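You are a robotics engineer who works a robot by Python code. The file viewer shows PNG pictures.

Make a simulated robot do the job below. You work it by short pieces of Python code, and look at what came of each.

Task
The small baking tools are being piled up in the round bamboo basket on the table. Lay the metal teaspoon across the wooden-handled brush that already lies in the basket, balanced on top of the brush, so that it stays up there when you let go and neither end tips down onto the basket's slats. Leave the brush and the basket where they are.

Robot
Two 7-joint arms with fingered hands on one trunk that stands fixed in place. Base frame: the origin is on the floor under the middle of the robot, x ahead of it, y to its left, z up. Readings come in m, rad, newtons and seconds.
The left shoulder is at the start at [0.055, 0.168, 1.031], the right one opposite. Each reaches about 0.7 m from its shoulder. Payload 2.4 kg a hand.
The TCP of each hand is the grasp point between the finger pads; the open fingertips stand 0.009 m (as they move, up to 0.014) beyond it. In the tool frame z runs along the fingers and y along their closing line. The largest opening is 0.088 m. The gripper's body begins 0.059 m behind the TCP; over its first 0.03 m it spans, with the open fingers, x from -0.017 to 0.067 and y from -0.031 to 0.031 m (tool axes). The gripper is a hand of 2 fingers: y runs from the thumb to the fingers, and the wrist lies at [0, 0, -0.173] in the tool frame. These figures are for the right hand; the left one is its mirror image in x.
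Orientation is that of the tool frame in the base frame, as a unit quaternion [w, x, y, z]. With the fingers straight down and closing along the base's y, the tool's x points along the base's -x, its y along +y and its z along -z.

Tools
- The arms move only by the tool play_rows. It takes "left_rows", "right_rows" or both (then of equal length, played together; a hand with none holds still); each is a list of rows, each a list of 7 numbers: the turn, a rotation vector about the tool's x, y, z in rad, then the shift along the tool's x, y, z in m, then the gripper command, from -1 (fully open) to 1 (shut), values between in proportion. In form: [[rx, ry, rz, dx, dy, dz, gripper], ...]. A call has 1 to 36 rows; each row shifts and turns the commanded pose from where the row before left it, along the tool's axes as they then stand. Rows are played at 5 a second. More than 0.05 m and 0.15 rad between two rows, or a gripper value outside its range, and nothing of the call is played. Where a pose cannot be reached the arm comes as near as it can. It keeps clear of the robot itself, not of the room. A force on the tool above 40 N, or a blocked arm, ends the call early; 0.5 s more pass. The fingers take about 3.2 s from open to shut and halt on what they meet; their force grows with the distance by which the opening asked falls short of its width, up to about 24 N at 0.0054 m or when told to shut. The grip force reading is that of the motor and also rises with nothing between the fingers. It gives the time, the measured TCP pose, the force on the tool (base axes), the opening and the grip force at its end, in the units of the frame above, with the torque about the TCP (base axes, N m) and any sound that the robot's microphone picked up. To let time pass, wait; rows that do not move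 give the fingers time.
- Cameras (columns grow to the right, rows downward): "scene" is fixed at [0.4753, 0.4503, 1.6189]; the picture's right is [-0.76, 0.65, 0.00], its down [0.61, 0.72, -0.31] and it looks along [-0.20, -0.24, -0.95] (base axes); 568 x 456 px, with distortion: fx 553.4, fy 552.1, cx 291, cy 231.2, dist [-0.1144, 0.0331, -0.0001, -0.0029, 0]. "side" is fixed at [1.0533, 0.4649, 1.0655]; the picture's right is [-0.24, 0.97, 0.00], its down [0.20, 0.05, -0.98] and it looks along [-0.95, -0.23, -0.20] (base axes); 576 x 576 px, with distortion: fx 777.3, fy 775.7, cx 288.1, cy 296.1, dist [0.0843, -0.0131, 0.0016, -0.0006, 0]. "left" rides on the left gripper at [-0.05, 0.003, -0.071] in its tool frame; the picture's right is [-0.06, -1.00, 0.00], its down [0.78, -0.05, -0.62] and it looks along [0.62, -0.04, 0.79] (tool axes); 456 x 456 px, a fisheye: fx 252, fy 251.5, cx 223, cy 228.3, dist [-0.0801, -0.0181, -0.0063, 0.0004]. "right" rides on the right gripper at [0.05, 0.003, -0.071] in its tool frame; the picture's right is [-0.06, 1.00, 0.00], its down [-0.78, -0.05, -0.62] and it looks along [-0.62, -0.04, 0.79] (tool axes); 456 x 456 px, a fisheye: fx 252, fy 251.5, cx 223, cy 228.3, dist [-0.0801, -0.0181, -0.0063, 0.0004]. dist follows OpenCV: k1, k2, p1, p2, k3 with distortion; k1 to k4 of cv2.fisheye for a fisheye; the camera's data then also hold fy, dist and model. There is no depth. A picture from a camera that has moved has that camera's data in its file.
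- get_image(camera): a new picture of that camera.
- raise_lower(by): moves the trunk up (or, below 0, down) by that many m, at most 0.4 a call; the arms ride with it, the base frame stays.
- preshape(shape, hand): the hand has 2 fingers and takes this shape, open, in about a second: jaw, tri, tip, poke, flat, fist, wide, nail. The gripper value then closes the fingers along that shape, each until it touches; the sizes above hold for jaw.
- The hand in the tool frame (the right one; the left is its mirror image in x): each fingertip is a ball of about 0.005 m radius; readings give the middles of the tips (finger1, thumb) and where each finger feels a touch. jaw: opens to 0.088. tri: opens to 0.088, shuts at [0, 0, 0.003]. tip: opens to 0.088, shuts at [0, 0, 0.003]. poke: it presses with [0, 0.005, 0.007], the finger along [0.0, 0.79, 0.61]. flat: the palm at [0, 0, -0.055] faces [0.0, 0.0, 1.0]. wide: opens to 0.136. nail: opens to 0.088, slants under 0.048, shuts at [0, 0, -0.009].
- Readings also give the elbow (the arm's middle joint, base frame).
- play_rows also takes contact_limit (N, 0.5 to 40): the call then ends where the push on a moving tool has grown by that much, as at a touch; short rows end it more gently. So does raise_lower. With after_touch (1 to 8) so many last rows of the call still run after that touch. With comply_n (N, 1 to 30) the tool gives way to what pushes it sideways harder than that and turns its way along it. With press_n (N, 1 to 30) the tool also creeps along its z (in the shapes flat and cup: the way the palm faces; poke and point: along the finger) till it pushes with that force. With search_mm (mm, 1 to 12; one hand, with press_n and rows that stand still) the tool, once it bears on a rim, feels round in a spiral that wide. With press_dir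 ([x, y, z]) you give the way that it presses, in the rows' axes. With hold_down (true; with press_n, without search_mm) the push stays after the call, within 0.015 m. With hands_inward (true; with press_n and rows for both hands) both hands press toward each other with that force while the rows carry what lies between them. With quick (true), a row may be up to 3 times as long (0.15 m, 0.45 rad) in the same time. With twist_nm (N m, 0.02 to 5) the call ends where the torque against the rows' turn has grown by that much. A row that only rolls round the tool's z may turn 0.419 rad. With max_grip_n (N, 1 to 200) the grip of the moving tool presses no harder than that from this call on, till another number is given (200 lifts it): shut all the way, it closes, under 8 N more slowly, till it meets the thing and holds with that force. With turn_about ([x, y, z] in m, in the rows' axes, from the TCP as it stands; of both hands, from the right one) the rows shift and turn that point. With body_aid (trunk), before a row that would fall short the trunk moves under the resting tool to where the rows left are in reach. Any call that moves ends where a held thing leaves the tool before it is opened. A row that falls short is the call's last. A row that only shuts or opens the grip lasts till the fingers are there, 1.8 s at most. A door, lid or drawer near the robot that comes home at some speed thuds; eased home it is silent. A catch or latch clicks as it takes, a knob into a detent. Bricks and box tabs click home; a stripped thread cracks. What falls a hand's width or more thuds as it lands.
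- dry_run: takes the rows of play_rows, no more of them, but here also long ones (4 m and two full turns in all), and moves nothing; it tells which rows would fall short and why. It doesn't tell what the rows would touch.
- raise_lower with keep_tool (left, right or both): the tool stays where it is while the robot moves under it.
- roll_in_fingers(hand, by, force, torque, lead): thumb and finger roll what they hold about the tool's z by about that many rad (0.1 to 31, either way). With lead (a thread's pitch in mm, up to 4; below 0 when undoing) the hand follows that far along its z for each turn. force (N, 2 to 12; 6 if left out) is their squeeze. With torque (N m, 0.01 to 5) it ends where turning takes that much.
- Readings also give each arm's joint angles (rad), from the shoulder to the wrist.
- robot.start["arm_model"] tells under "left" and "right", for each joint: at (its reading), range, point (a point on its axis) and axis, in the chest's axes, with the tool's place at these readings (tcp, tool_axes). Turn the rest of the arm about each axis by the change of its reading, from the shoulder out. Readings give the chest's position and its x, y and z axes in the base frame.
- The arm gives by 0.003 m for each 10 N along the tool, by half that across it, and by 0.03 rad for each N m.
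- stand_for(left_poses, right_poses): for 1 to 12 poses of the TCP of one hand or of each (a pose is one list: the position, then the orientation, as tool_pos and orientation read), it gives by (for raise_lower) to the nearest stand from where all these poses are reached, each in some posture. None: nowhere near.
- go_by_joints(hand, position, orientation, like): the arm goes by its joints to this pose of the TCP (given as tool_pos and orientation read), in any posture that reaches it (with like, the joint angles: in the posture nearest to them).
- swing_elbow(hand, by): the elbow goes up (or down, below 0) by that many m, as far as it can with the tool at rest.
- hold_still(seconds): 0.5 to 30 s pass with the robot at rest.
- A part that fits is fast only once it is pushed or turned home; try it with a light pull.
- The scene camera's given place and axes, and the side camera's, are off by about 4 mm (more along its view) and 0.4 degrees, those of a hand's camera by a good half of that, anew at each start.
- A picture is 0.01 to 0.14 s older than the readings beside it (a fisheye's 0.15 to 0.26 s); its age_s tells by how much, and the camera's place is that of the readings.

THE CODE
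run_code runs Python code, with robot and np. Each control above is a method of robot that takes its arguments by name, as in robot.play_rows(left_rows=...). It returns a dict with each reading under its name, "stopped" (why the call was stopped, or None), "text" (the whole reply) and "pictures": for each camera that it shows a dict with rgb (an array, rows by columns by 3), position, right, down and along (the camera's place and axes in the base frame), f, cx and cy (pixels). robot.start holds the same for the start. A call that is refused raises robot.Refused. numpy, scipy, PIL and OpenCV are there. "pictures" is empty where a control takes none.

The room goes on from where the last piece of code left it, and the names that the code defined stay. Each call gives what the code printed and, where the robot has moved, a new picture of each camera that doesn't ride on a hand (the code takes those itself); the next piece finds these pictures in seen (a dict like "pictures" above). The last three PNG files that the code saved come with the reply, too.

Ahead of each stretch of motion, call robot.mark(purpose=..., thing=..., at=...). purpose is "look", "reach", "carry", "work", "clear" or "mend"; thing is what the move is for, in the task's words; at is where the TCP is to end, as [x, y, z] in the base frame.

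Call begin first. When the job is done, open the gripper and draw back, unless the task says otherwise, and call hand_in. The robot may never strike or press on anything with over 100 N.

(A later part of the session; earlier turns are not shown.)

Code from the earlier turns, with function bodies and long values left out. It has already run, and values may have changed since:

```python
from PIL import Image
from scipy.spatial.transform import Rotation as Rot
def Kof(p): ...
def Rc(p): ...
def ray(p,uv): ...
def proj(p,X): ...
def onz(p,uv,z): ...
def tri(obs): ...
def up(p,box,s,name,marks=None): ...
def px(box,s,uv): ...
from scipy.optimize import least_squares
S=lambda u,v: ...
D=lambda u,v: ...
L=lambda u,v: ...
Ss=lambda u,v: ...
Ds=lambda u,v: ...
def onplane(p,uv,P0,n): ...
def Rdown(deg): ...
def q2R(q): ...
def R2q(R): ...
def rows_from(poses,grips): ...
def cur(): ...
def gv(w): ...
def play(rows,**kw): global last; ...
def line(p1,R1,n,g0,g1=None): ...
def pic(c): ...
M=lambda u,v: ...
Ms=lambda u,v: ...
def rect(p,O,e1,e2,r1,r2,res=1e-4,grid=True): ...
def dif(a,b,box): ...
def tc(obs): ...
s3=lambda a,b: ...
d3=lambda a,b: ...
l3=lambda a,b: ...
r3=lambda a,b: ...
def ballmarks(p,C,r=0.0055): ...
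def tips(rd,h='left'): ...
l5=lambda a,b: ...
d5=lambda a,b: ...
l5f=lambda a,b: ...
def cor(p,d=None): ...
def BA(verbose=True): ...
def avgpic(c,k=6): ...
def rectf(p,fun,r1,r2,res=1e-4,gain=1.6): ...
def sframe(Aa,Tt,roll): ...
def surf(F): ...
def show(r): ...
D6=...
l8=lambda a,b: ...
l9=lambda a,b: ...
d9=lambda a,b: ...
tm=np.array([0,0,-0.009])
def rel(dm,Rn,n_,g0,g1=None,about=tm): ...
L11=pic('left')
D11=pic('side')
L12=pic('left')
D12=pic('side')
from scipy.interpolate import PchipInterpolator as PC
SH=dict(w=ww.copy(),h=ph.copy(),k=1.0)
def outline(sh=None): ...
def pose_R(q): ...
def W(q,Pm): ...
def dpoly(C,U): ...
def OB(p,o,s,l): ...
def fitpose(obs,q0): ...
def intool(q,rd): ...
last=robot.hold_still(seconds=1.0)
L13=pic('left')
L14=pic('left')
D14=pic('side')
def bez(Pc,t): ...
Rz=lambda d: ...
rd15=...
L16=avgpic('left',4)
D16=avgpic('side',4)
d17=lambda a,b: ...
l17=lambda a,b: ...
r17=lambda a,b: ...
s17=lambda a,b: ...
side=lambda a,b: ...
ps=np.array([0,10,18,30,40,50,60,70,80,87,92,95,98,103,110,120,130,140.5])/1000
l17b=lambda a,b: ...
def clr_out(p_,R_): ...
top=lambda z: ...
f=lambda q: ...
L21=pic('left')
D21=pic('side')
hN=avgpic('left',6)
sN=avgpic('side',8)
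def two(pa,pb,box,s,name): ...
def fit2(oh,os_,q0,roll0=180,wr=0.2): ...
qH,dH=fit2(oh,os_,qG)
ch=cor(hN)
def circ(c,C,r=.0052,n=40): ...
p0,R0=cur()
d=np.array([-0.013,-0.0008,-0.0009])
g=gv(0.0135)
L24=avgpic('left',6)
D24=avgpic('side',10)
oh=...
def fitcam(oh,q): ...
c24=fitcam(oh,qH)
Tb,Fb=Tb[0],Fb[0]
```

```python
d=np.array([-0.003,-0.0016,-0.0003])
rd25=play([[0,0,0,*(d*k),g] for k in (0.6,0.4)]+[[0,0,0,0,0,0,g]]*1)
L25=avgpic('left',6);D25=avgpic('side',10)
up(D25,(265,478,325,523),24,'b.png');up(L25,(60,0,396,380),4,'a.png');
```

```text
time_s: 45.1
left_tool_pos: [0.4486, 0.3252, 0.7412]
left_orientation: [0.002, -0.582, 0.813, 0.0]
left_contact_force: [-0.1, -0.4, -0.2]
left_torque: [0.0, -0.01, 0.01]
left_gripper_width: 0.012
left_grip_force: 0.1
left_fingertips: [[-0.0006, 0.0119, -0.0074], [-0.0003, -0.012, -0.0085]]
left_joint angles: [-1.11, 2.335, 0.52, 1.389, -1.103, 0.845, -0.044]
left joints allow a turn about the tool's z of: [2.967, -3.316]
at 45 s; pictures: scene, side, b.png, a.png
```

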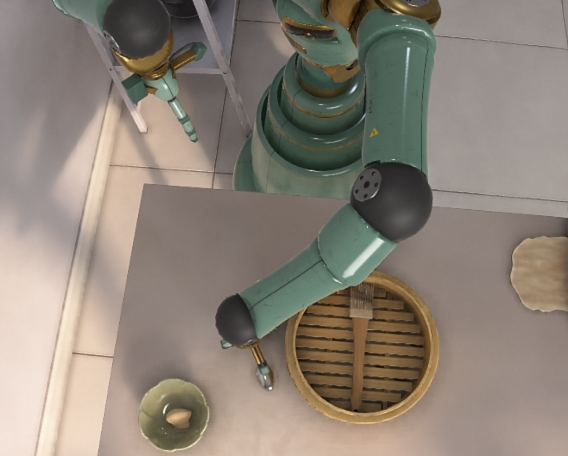

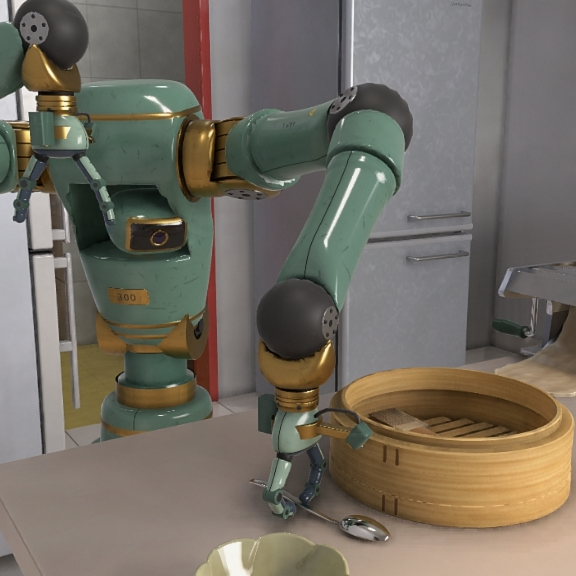

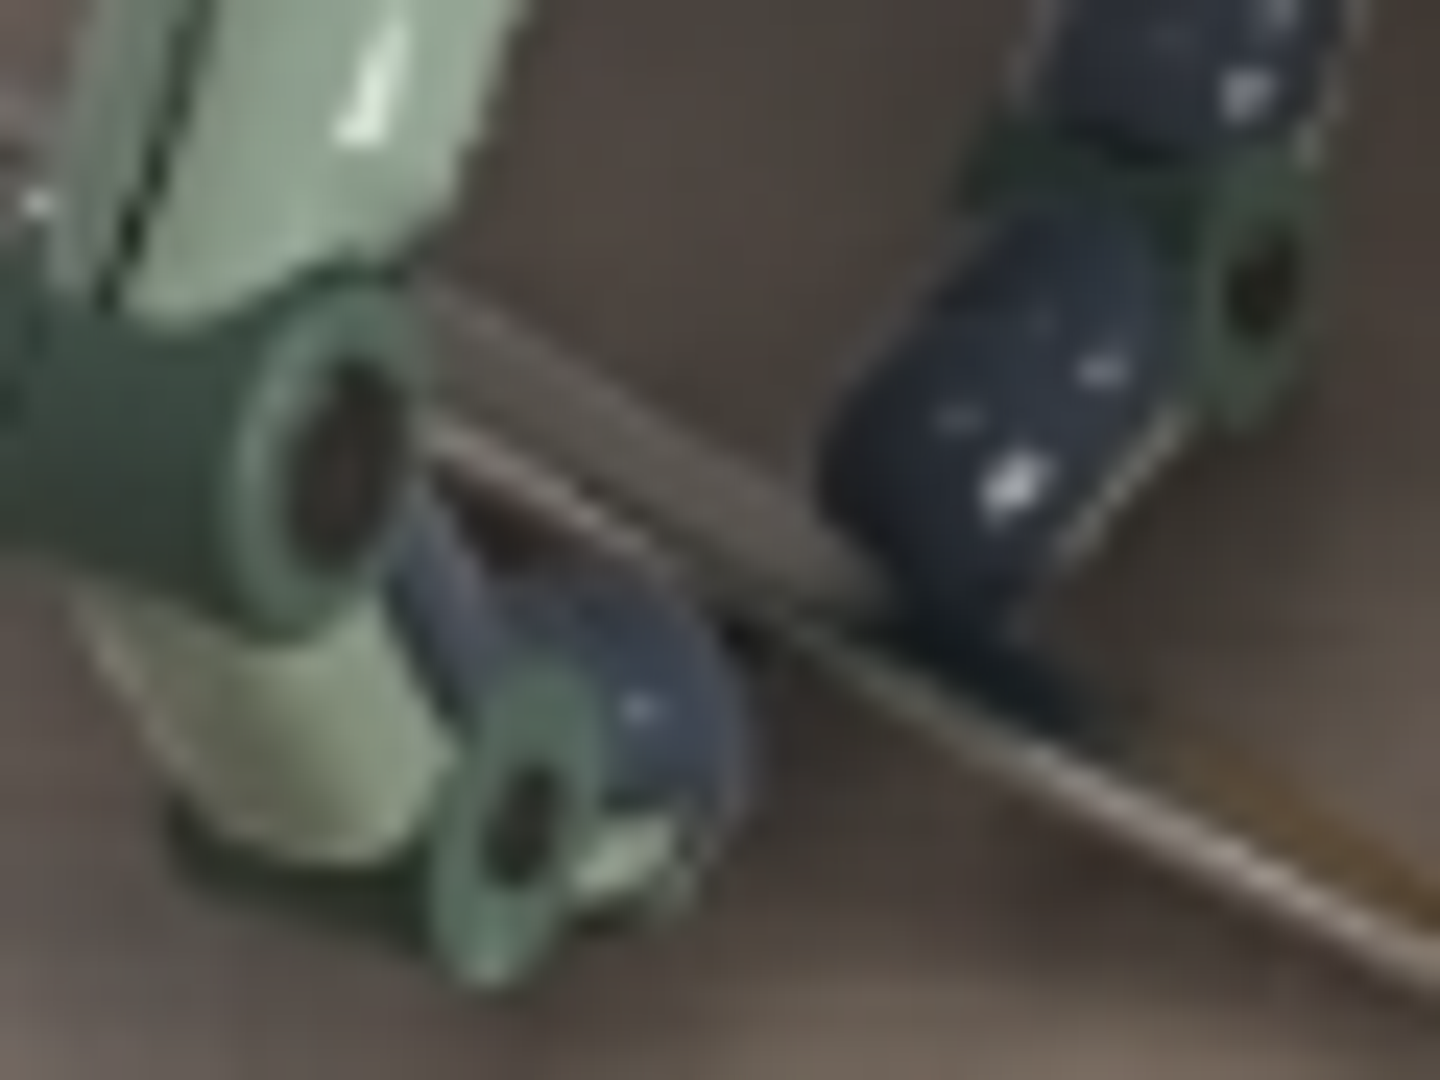

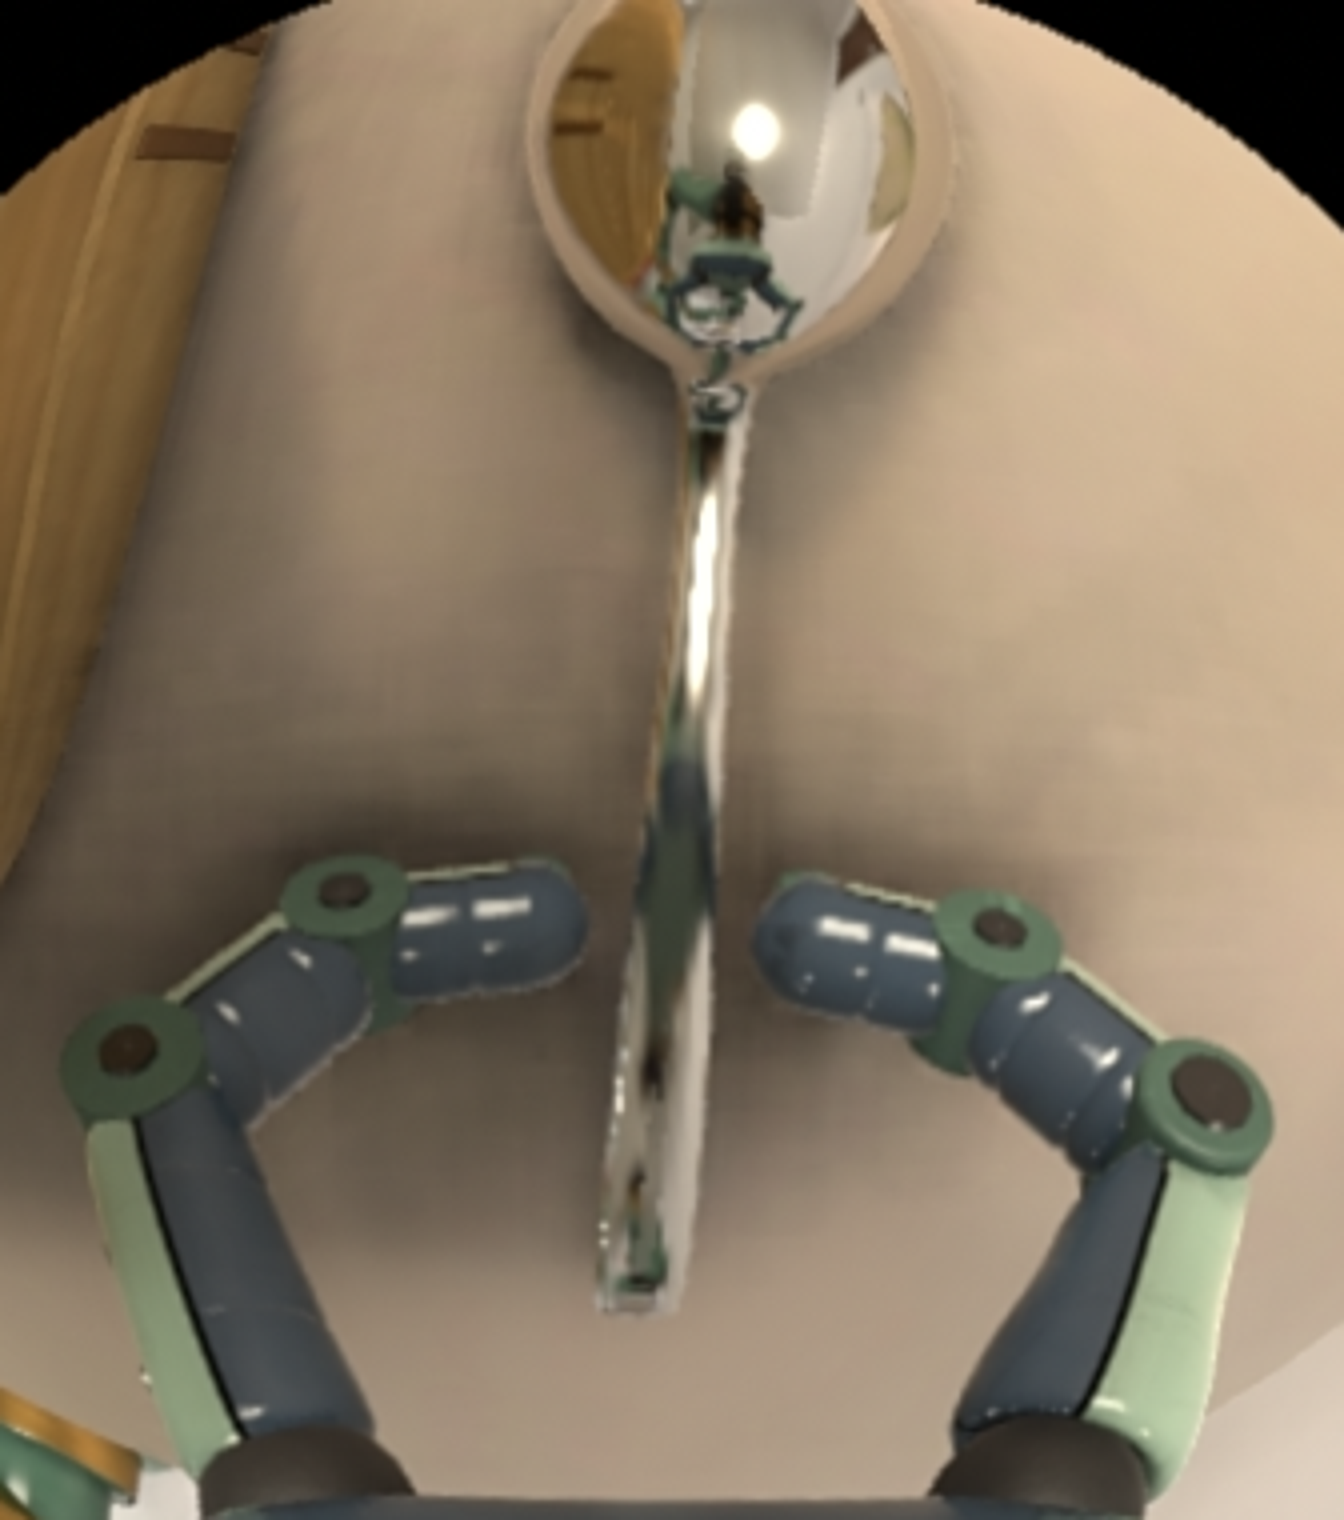

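```python
rd26=play([[0,0,0,0,0,-0.0004,1],[0,0,0,0,0,0,1]],max_grip_n=5)
L26=avgpic('left',2);D26=avgpic('side',4)
up(D26,(265,478,325,523),24,'b.png');up(L26,(60,0,396,380),4,'a.png');print(last['text'])
```

```text
time_s: 46.1
left_tool_pos: [0.4485, 0.3251, 0.7412]
left_orientation: [0.001, -0.582, 0.813, -0.001]
left_contact_force: [0.1, 0.4, -1.2]
left_torque: [0.03, 0.01, 0.0]
left_gripper_width: 0.0022
left_grip_force: 4.9
left_fingertips: [[-0.0001, 0.003, -0.0104], [0.0003, -0.0059, -0.0113]]
left_joint angles: [-1.11, 2.335, 0.52, 1.391, -1.103, 0.845, -0.042]
left joints allow a turn about the tool's z of: [2.967, -3.316]
time_s: 46.1
left_tool_pos: [0.4485, 0.3251, 0.7412]
left_orientation: [0.001, -0.582, 0.813, -0.001]
left_contact_force: [0.1, 0.4, -1.2]
left_torque: [0.03, 0.01, 0.0]
left_gripper_width: 0.0022
left_grip_force: 4.9
left_shape: nail
left_fingertips: [[-0.0001, 0.003, -0.0104], [0.0003, -0.0059, -0.0113]]
left_joint angles: [-1.11, 2.335, 0.52, 1.391, -1.103, 0.845, -0.042]
left_elbow: [0.2512, 0.3522, 1.072]
right_tool_pos: [0.3511, 0.0635, 0.9838]
right_orientation: [-0.002, -0.001, 1.0, -0.001]
right_contact_force: [0.3, -0.5, -0.4]
right_torque: [0.04, -0.01, -0.01]
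right_gripper_width: 0.0881
right_grip_force: 0.1
right_shape: jaw
right_fingertips: [[-0.0004, 0.0483, 0.0043], [-0.0002, -0.0503, 0.0034]]
right_joint angles: [1.735, 0.075, -1.127, 1.651, 1.634, -2.014, 0.024]
right_elbow: [0.3255, -0.1633, 1.0497]
left joints allow a turn about the tool's z of: [2.967, -3.316]
trunk travel left (down, up): [-0.262, 0.588]
chest position: [0.0388, 0.0011, 1.0331]
chest axes: [[0.9897, -0.0002, -0.1428], [0.0, 1.0, -0.0015], [0.1428, 0.0015, 0.9897]]
at 46 s; pictures: scene, side, b.png, a.png
```

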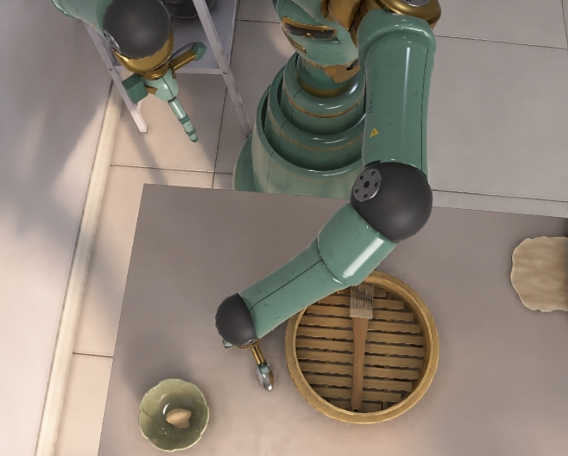

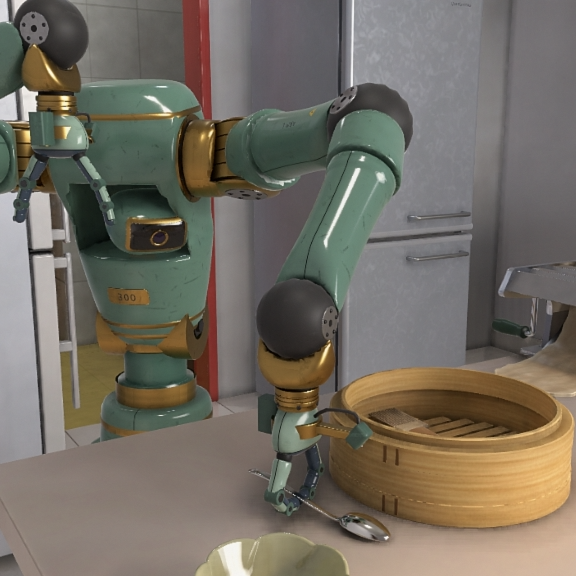

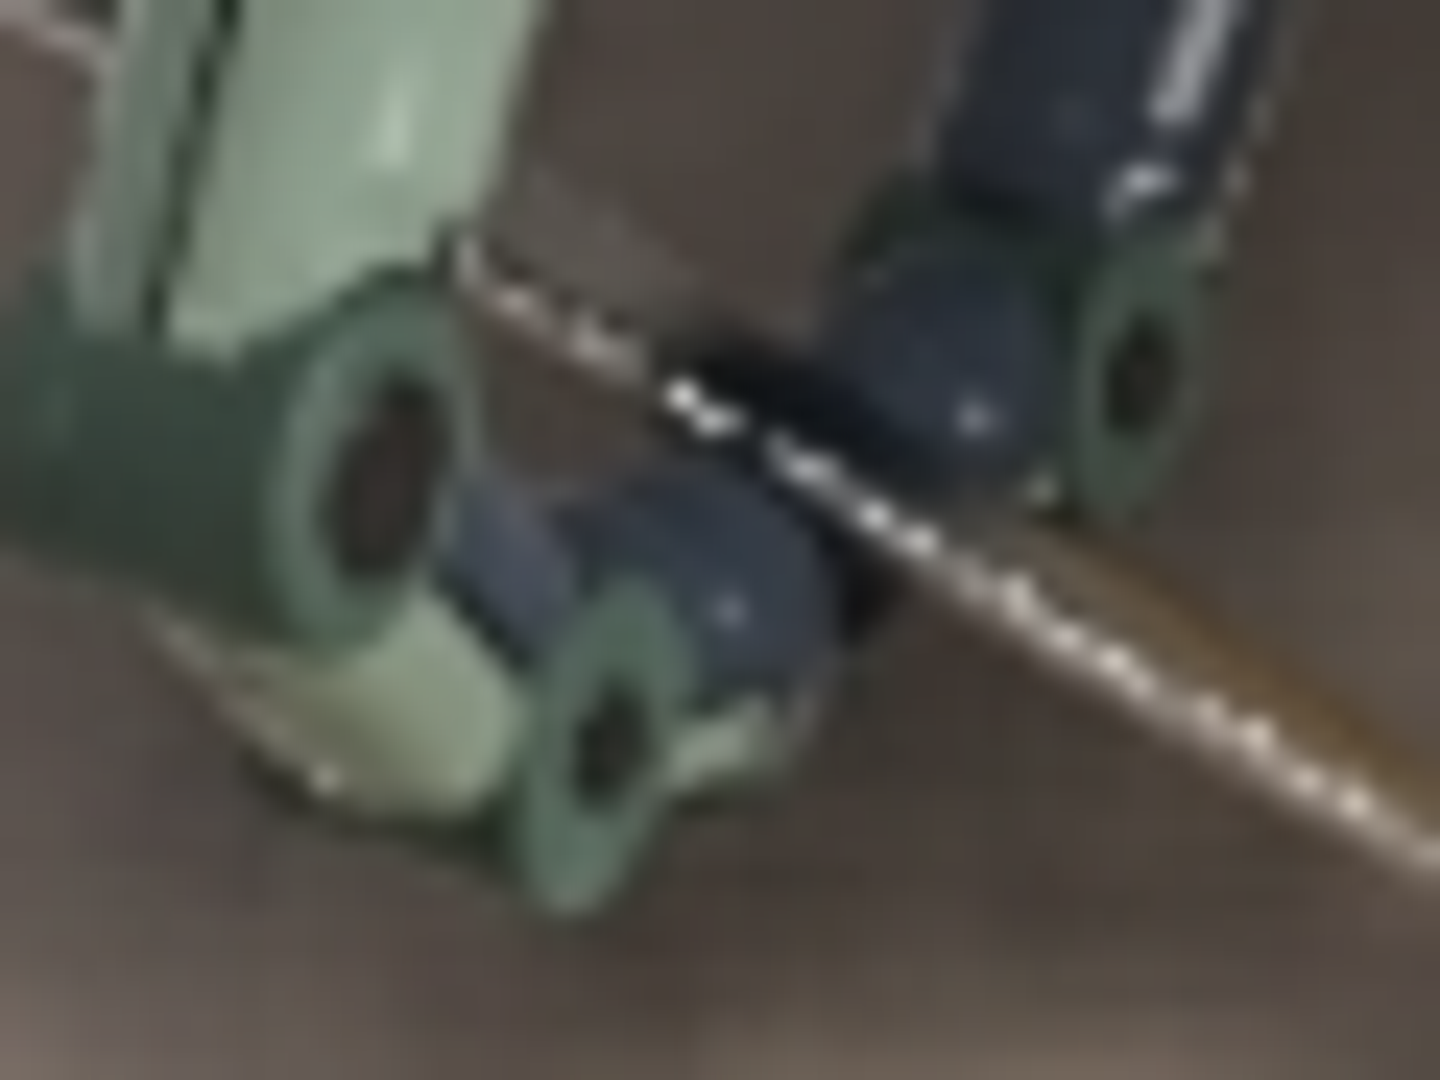

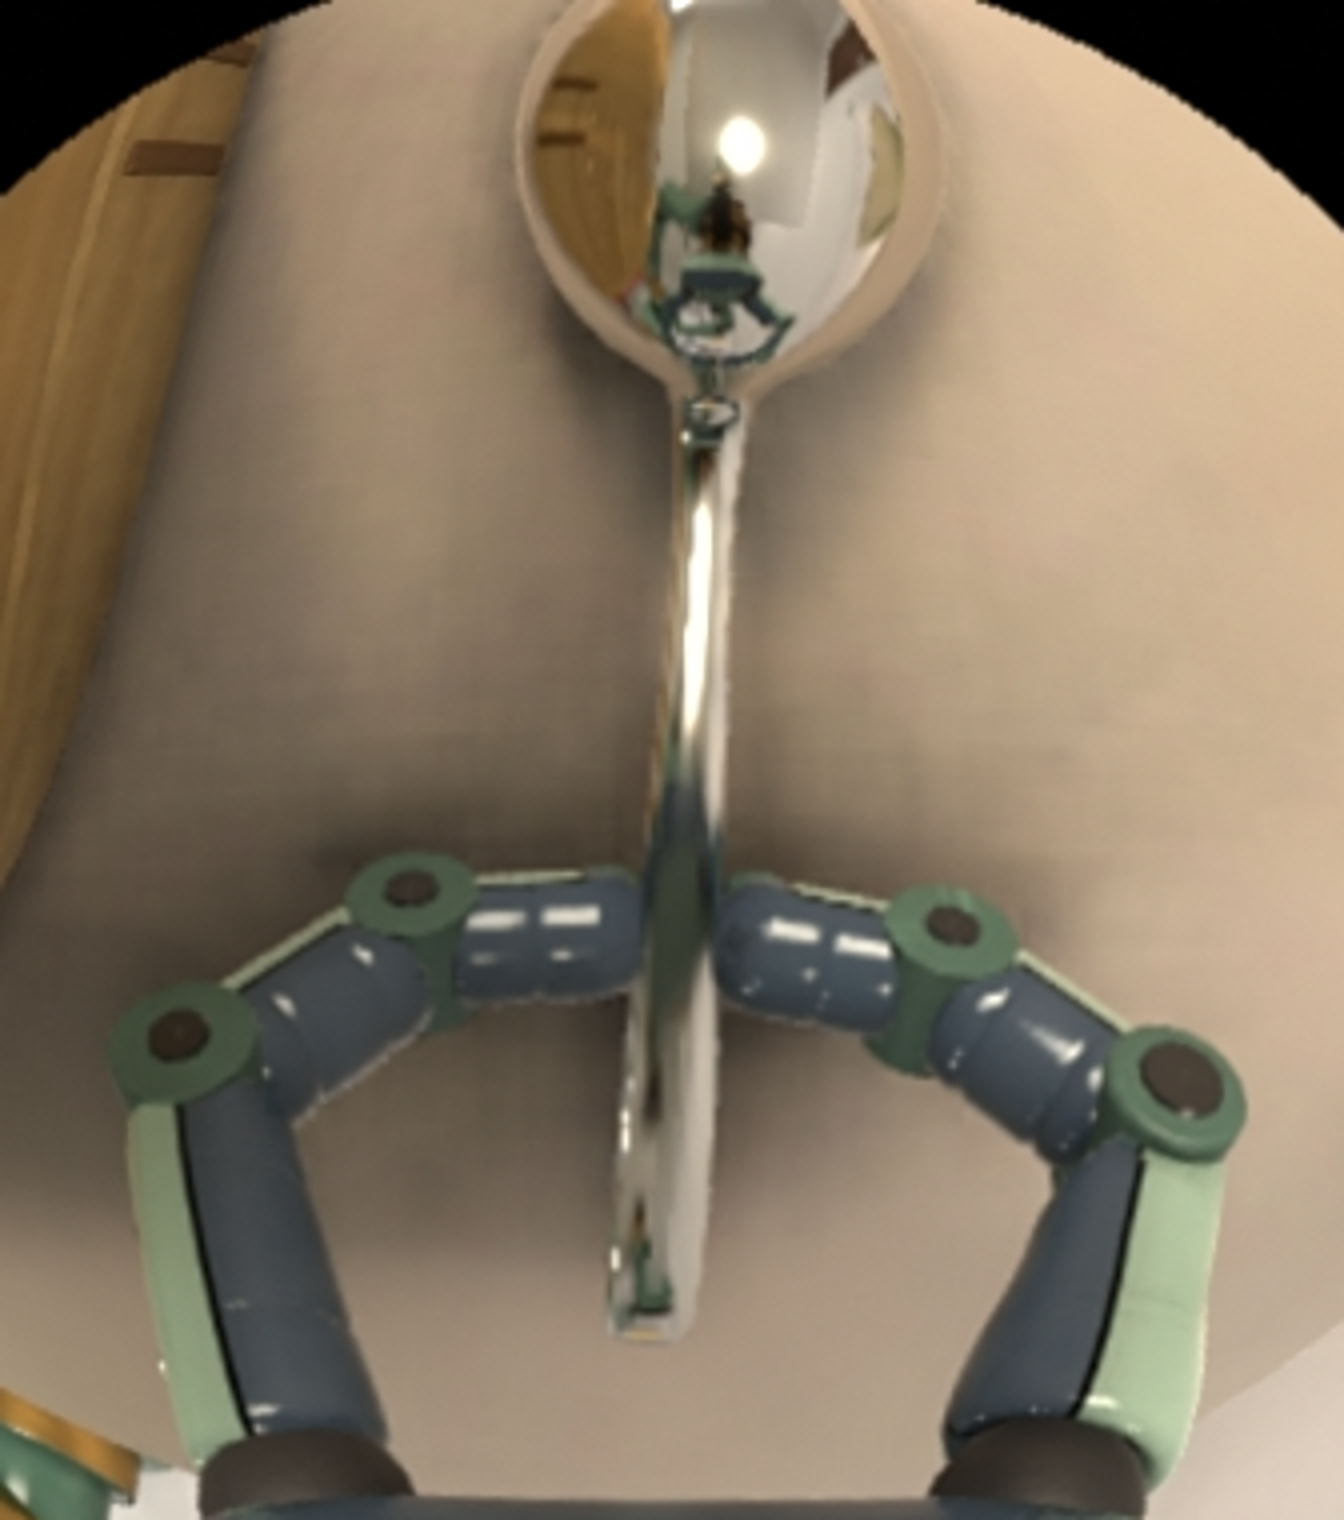

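```python
def crop(p,box,s):
    return np.array(Image.fromarray(p['rgb']).crop(box).resize(((box[2]-box[0])*s,(box[3]-box[1])*s),Image.BICUBIC))
bx=(165,200,295,270)
Image.fromarray(np.vstack([np.hstack([crop(a,bx,7),crop(b,bx,7)]) for a,b in [(L11,L12),(L13,L14),(L16,L21)]])).save('n1.png')
Rr=avgpic('right',4)
Image.fromarray(crop(Rr,(0,130,456,400),4)).save('n2.png')
bx=(250,440,400,543)
Image.fromarray(np.vstack([np.hstack([crop(a,bx,6),crop(b,bx,6)]) for a,b in [(D11,D12),(D14,D21)]])).save('n3.png')
```

```text
at 46 s; pictures: n1.png, n2.png, n3.png
```

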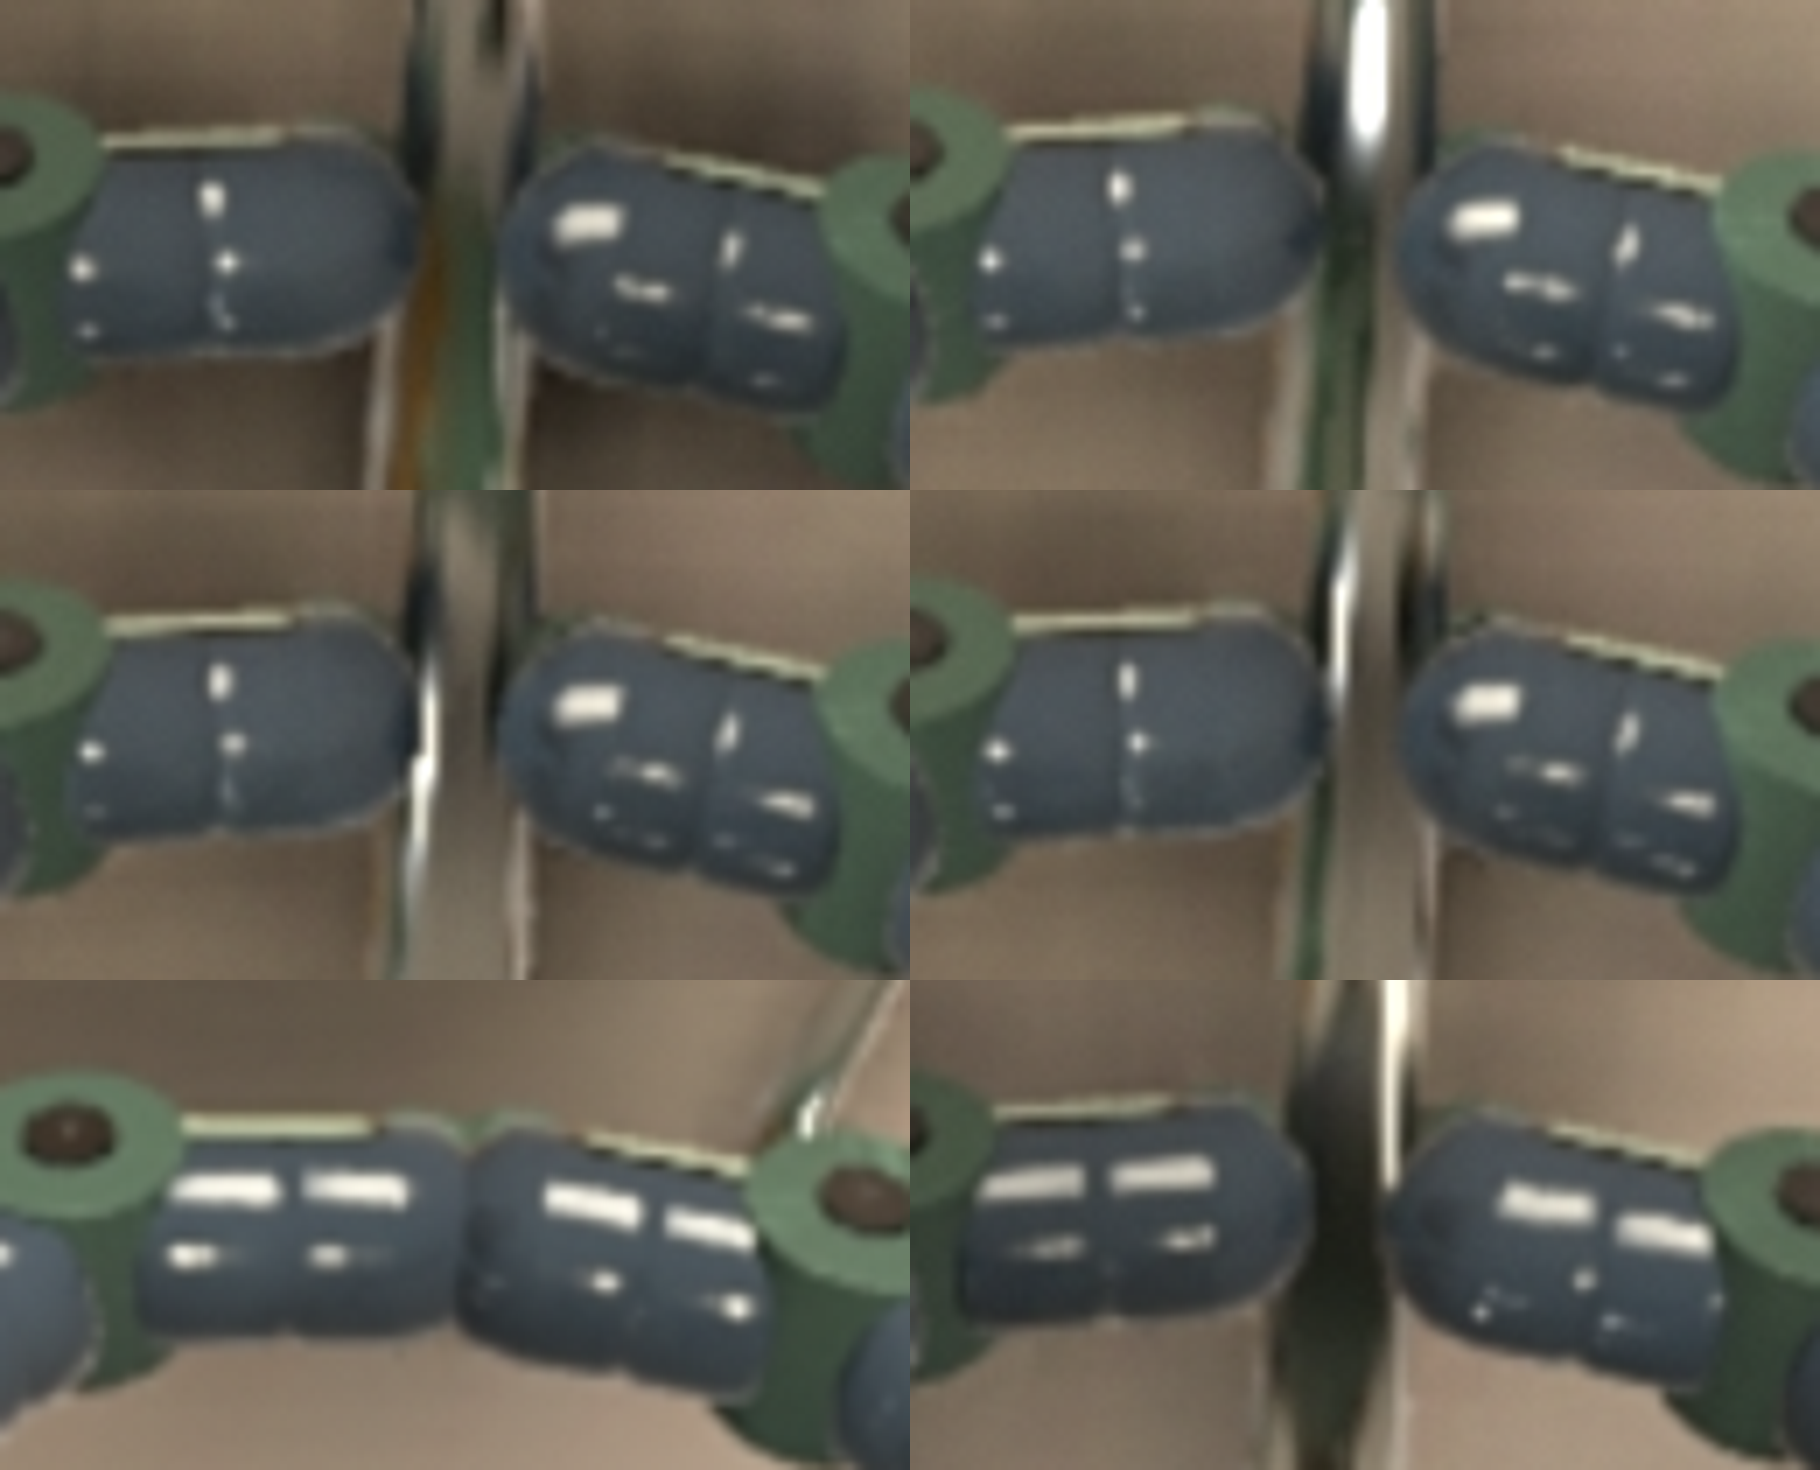

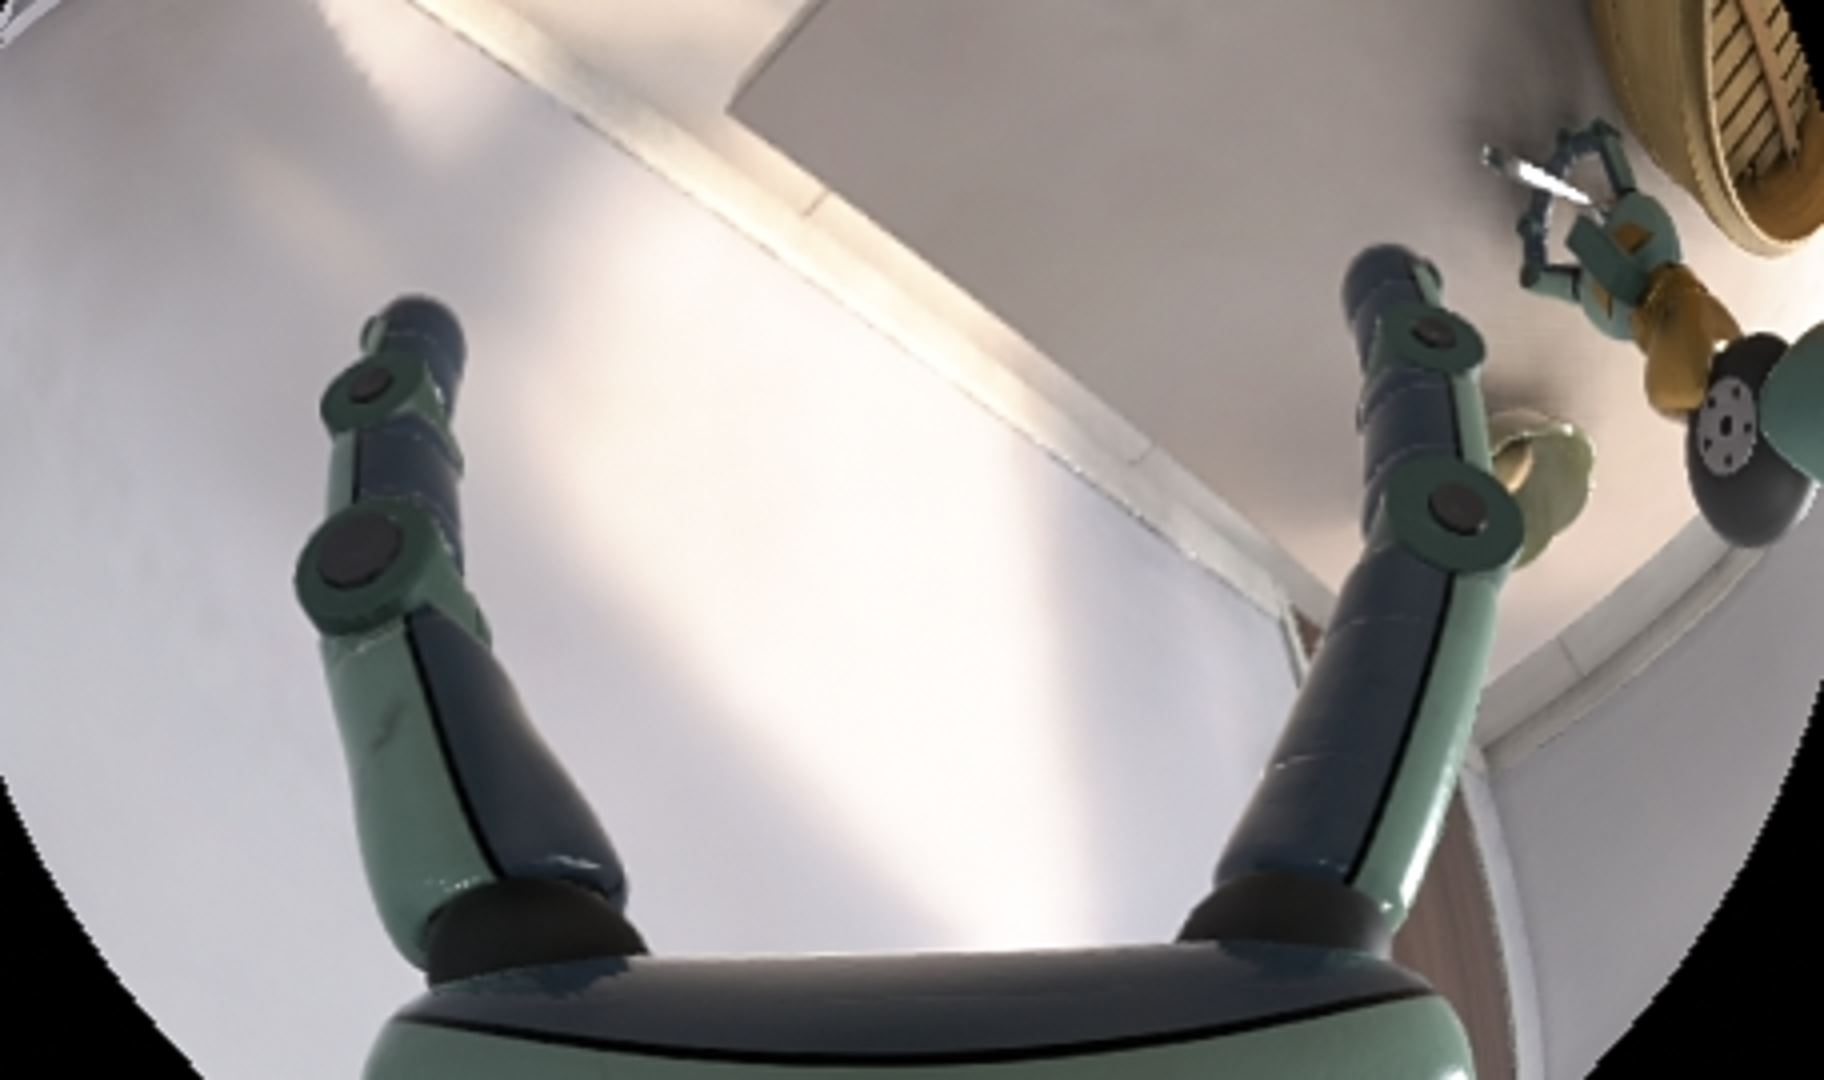

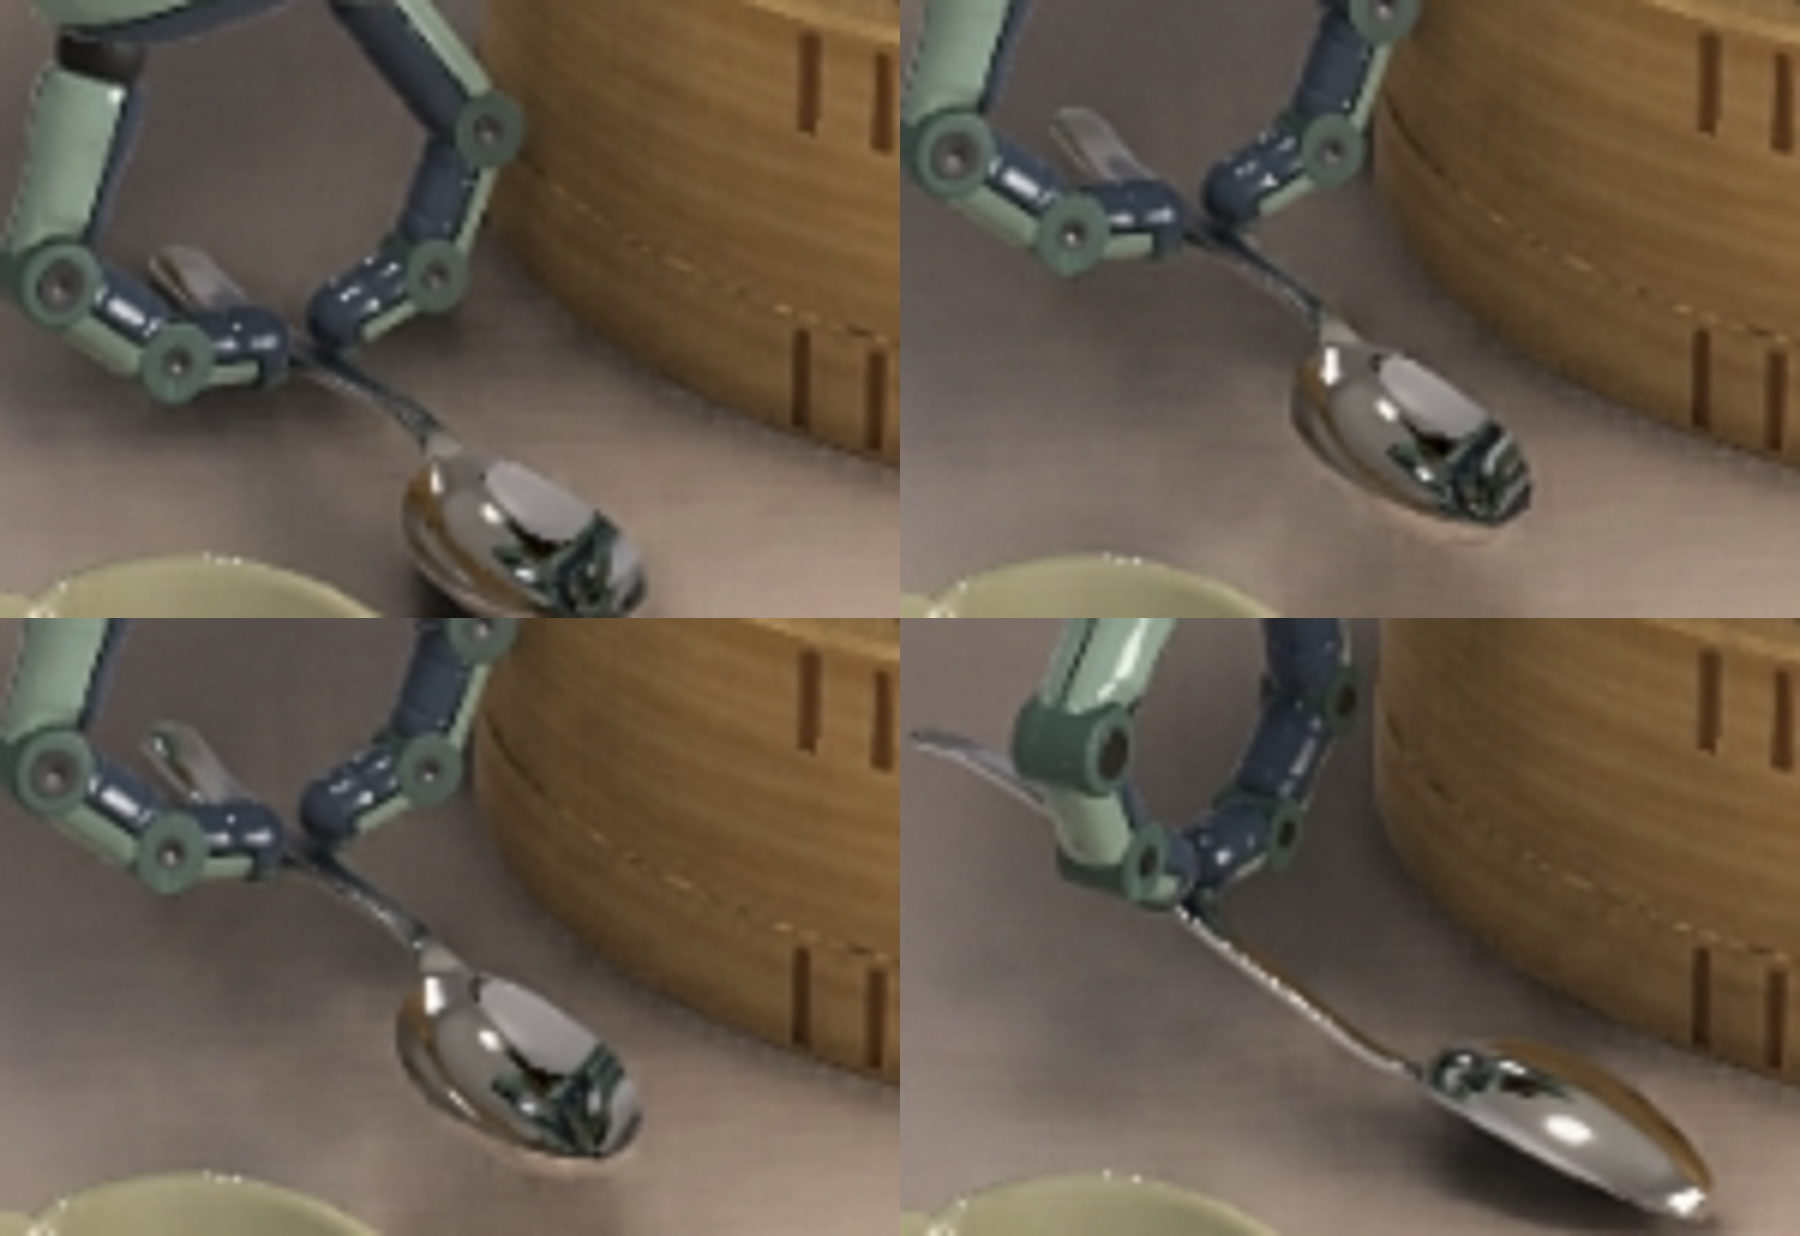

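```python
for k in ['rd11','rd19','rd20','rd21','rd26']:
    R_=q2R(globals()[k]['left_orientation']);print(k,R_.as_matrix().T.round(3).tolist())
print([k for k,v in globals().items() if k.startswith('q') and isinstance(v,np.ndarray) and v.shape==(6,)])
p0,R0=cur()
for a in (0,6,9,12,14):
    Rn=R0*Rot.from_euler('y',a,degrees=True)
    if Rn.apply([-1,0,0])[2]>0: Rn=R0*Rot.from_euler('y',-a,degrees=True)
    m=p0+R0.apply(tm)+[0,0,.002];pn=m-Rn.apply(tm)
    print(a,Rn.apply([-1,0,0]),clr_out(pn,Rn),robot.dry_run(left_rows=rel([0,0,.002],Rn,4,g))['text'][:300])
```

```text
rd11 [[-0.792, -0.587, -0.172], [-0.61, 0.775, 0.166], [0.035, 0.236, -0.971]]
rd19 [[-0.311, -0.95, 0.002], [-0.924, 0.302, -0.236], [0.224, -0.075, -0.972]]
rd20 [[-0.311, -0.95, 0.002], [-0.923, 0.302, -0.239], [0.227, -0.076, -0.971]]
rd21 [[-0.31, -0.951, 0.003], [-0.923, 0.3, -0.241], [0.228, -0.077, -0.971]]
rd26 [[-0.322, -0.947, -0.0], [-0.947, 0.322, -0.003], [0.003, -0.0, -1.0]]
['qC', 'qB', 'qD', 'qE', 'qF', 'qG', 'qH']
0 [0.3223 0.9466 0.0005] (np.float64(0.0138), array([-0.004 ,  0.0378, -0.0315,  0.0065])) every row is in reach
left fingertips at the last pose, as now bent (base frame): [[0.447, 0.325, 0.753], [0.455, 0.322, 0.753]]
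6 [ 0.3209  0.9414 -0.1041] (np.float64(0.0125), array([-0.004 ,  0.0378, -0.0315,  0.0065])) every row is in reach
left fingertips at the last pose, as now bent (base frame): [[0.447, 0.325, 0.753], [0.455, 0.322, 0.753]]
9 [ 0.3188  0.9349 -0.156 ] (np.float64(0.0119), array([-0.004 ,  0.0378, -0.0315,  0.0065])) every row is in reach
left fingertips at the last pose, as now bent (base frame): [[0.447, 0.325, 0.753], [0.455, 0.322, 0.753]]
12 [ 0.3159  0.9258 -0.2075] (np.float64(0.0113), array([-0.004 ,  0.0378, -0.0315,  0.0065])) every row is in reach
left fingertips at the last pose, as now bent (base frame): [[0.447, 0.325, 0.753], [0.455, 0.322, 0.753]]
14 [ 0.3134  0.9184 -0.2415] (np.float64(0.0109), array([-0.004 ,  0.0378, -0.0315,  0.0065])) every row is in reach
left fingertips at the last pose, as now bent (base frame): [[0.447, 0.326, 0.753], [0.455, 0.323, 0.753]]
at 46 s; pictures: scene, side
```

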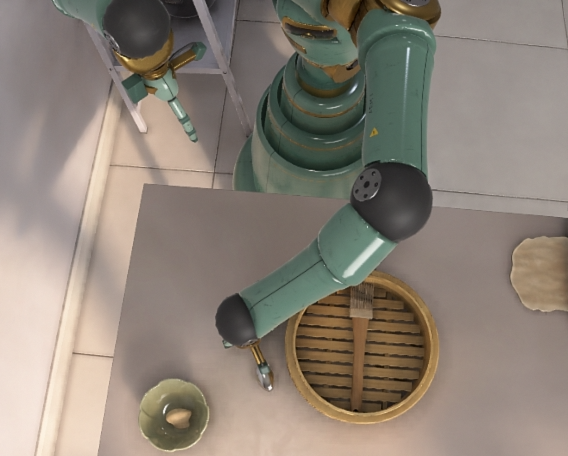

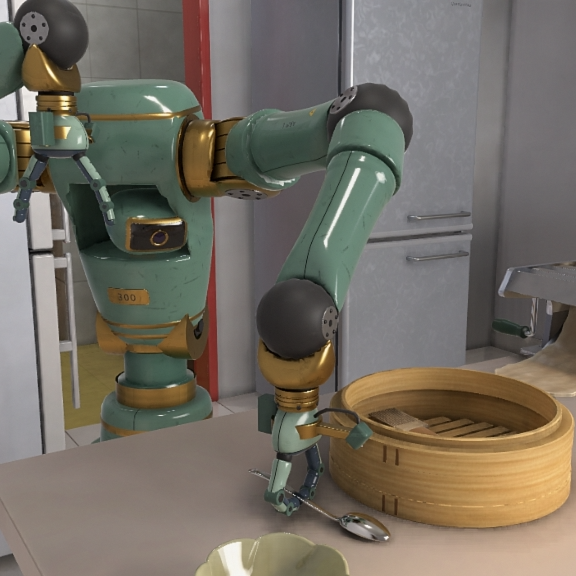

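```python
ss=np.linspace(0,.14,281);Cl=np.c_[ss,0*ss,PC(ps,SH['h'])(ss)]
for qn in ['qB','qC','qD','qE','qF']:
    q=globals()[qn];print(qn,q)
    for rn in ['rd11','rd12','rd14','rd19','rd20','rd21']:
        rd=globals()[rn];T=q2R(rd['left_orientation']).inv().apply(W(q,Cl)-rd['left_tool_pos']);i=np.abs(T[:,0]).argmin()
        if abs(T[i,1])<.004 and abs(T[i,2])<.012 and 2<i<278: print('   ',rn,'s',ss[i].round(4),T[i],'slope',np.degrees(np.arctan2(T[i+2,2]-T[i-2,2],T[i-2,0]-T[i+2,0])).round(1))
Image.fromarray(np.hstack([crop(D14,(275,455,325,495),18),crop(D16,tuple(int(v) for v in np.r_[proj(cor(D16),tips(rd15).mean(0))-[25,20],proj(cor(D16),tips(rd15).mean(0))+[25,20]]),18)])).save('n1.png')
Image.fromarray(np.hstack([crop(D6,(285,490,340,530),16),crop(Rr,(325,180,380,220),16)])).save('n2.png')
```

```text
qB [ 0.3987  0.2919  0.7423 38.1925  2.9058  2.2475]
    rd19 s 0.054 [-0.0001  0.0037 -0.01  ] slope -3.1
    rd20 s 0.0545 [ 0.      0.0038 -0.0097] slope -2.9
qC [ 0.3961  0.293   0.7634 36.9037 -0.0314 -6.5413]
    rd12 s 0.0505 [ 0.0002 -0.0022 -0.0044] slope 2.0
    rd14 s 0.0505 [ 0.0001 -0.0021 -0.0044] slope 2.1
qD [  0.4291   0.2766   0.7411  72.0765   3.2901 150.834 ]
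    rd19 s 0.0495 [ 0.0002  0.0006 -0.0052] slope 4.8
    rd20 s 0.0505 [-0.0002  0.0009 -0.0048] slope 4.4
qE [  0.4334   0.2733   0.7421  72.7334   2.8049 164.9156]
    rd19 s 0.0515 [ 0.     -0.0037 -0.0044] slope 4.7
    rd20 s 0.052 [ 0.     -0.0033 -0.004 ] slope 4.6
qF [  0.4298   0.2762   0.7736  68.6119 -12.7052 165.8286]
    rd21 s 0.0515 [-0.0001  0.0008 -0.0007] slope 20.7
at 46 s; pictures: n1.png, n2.png
```

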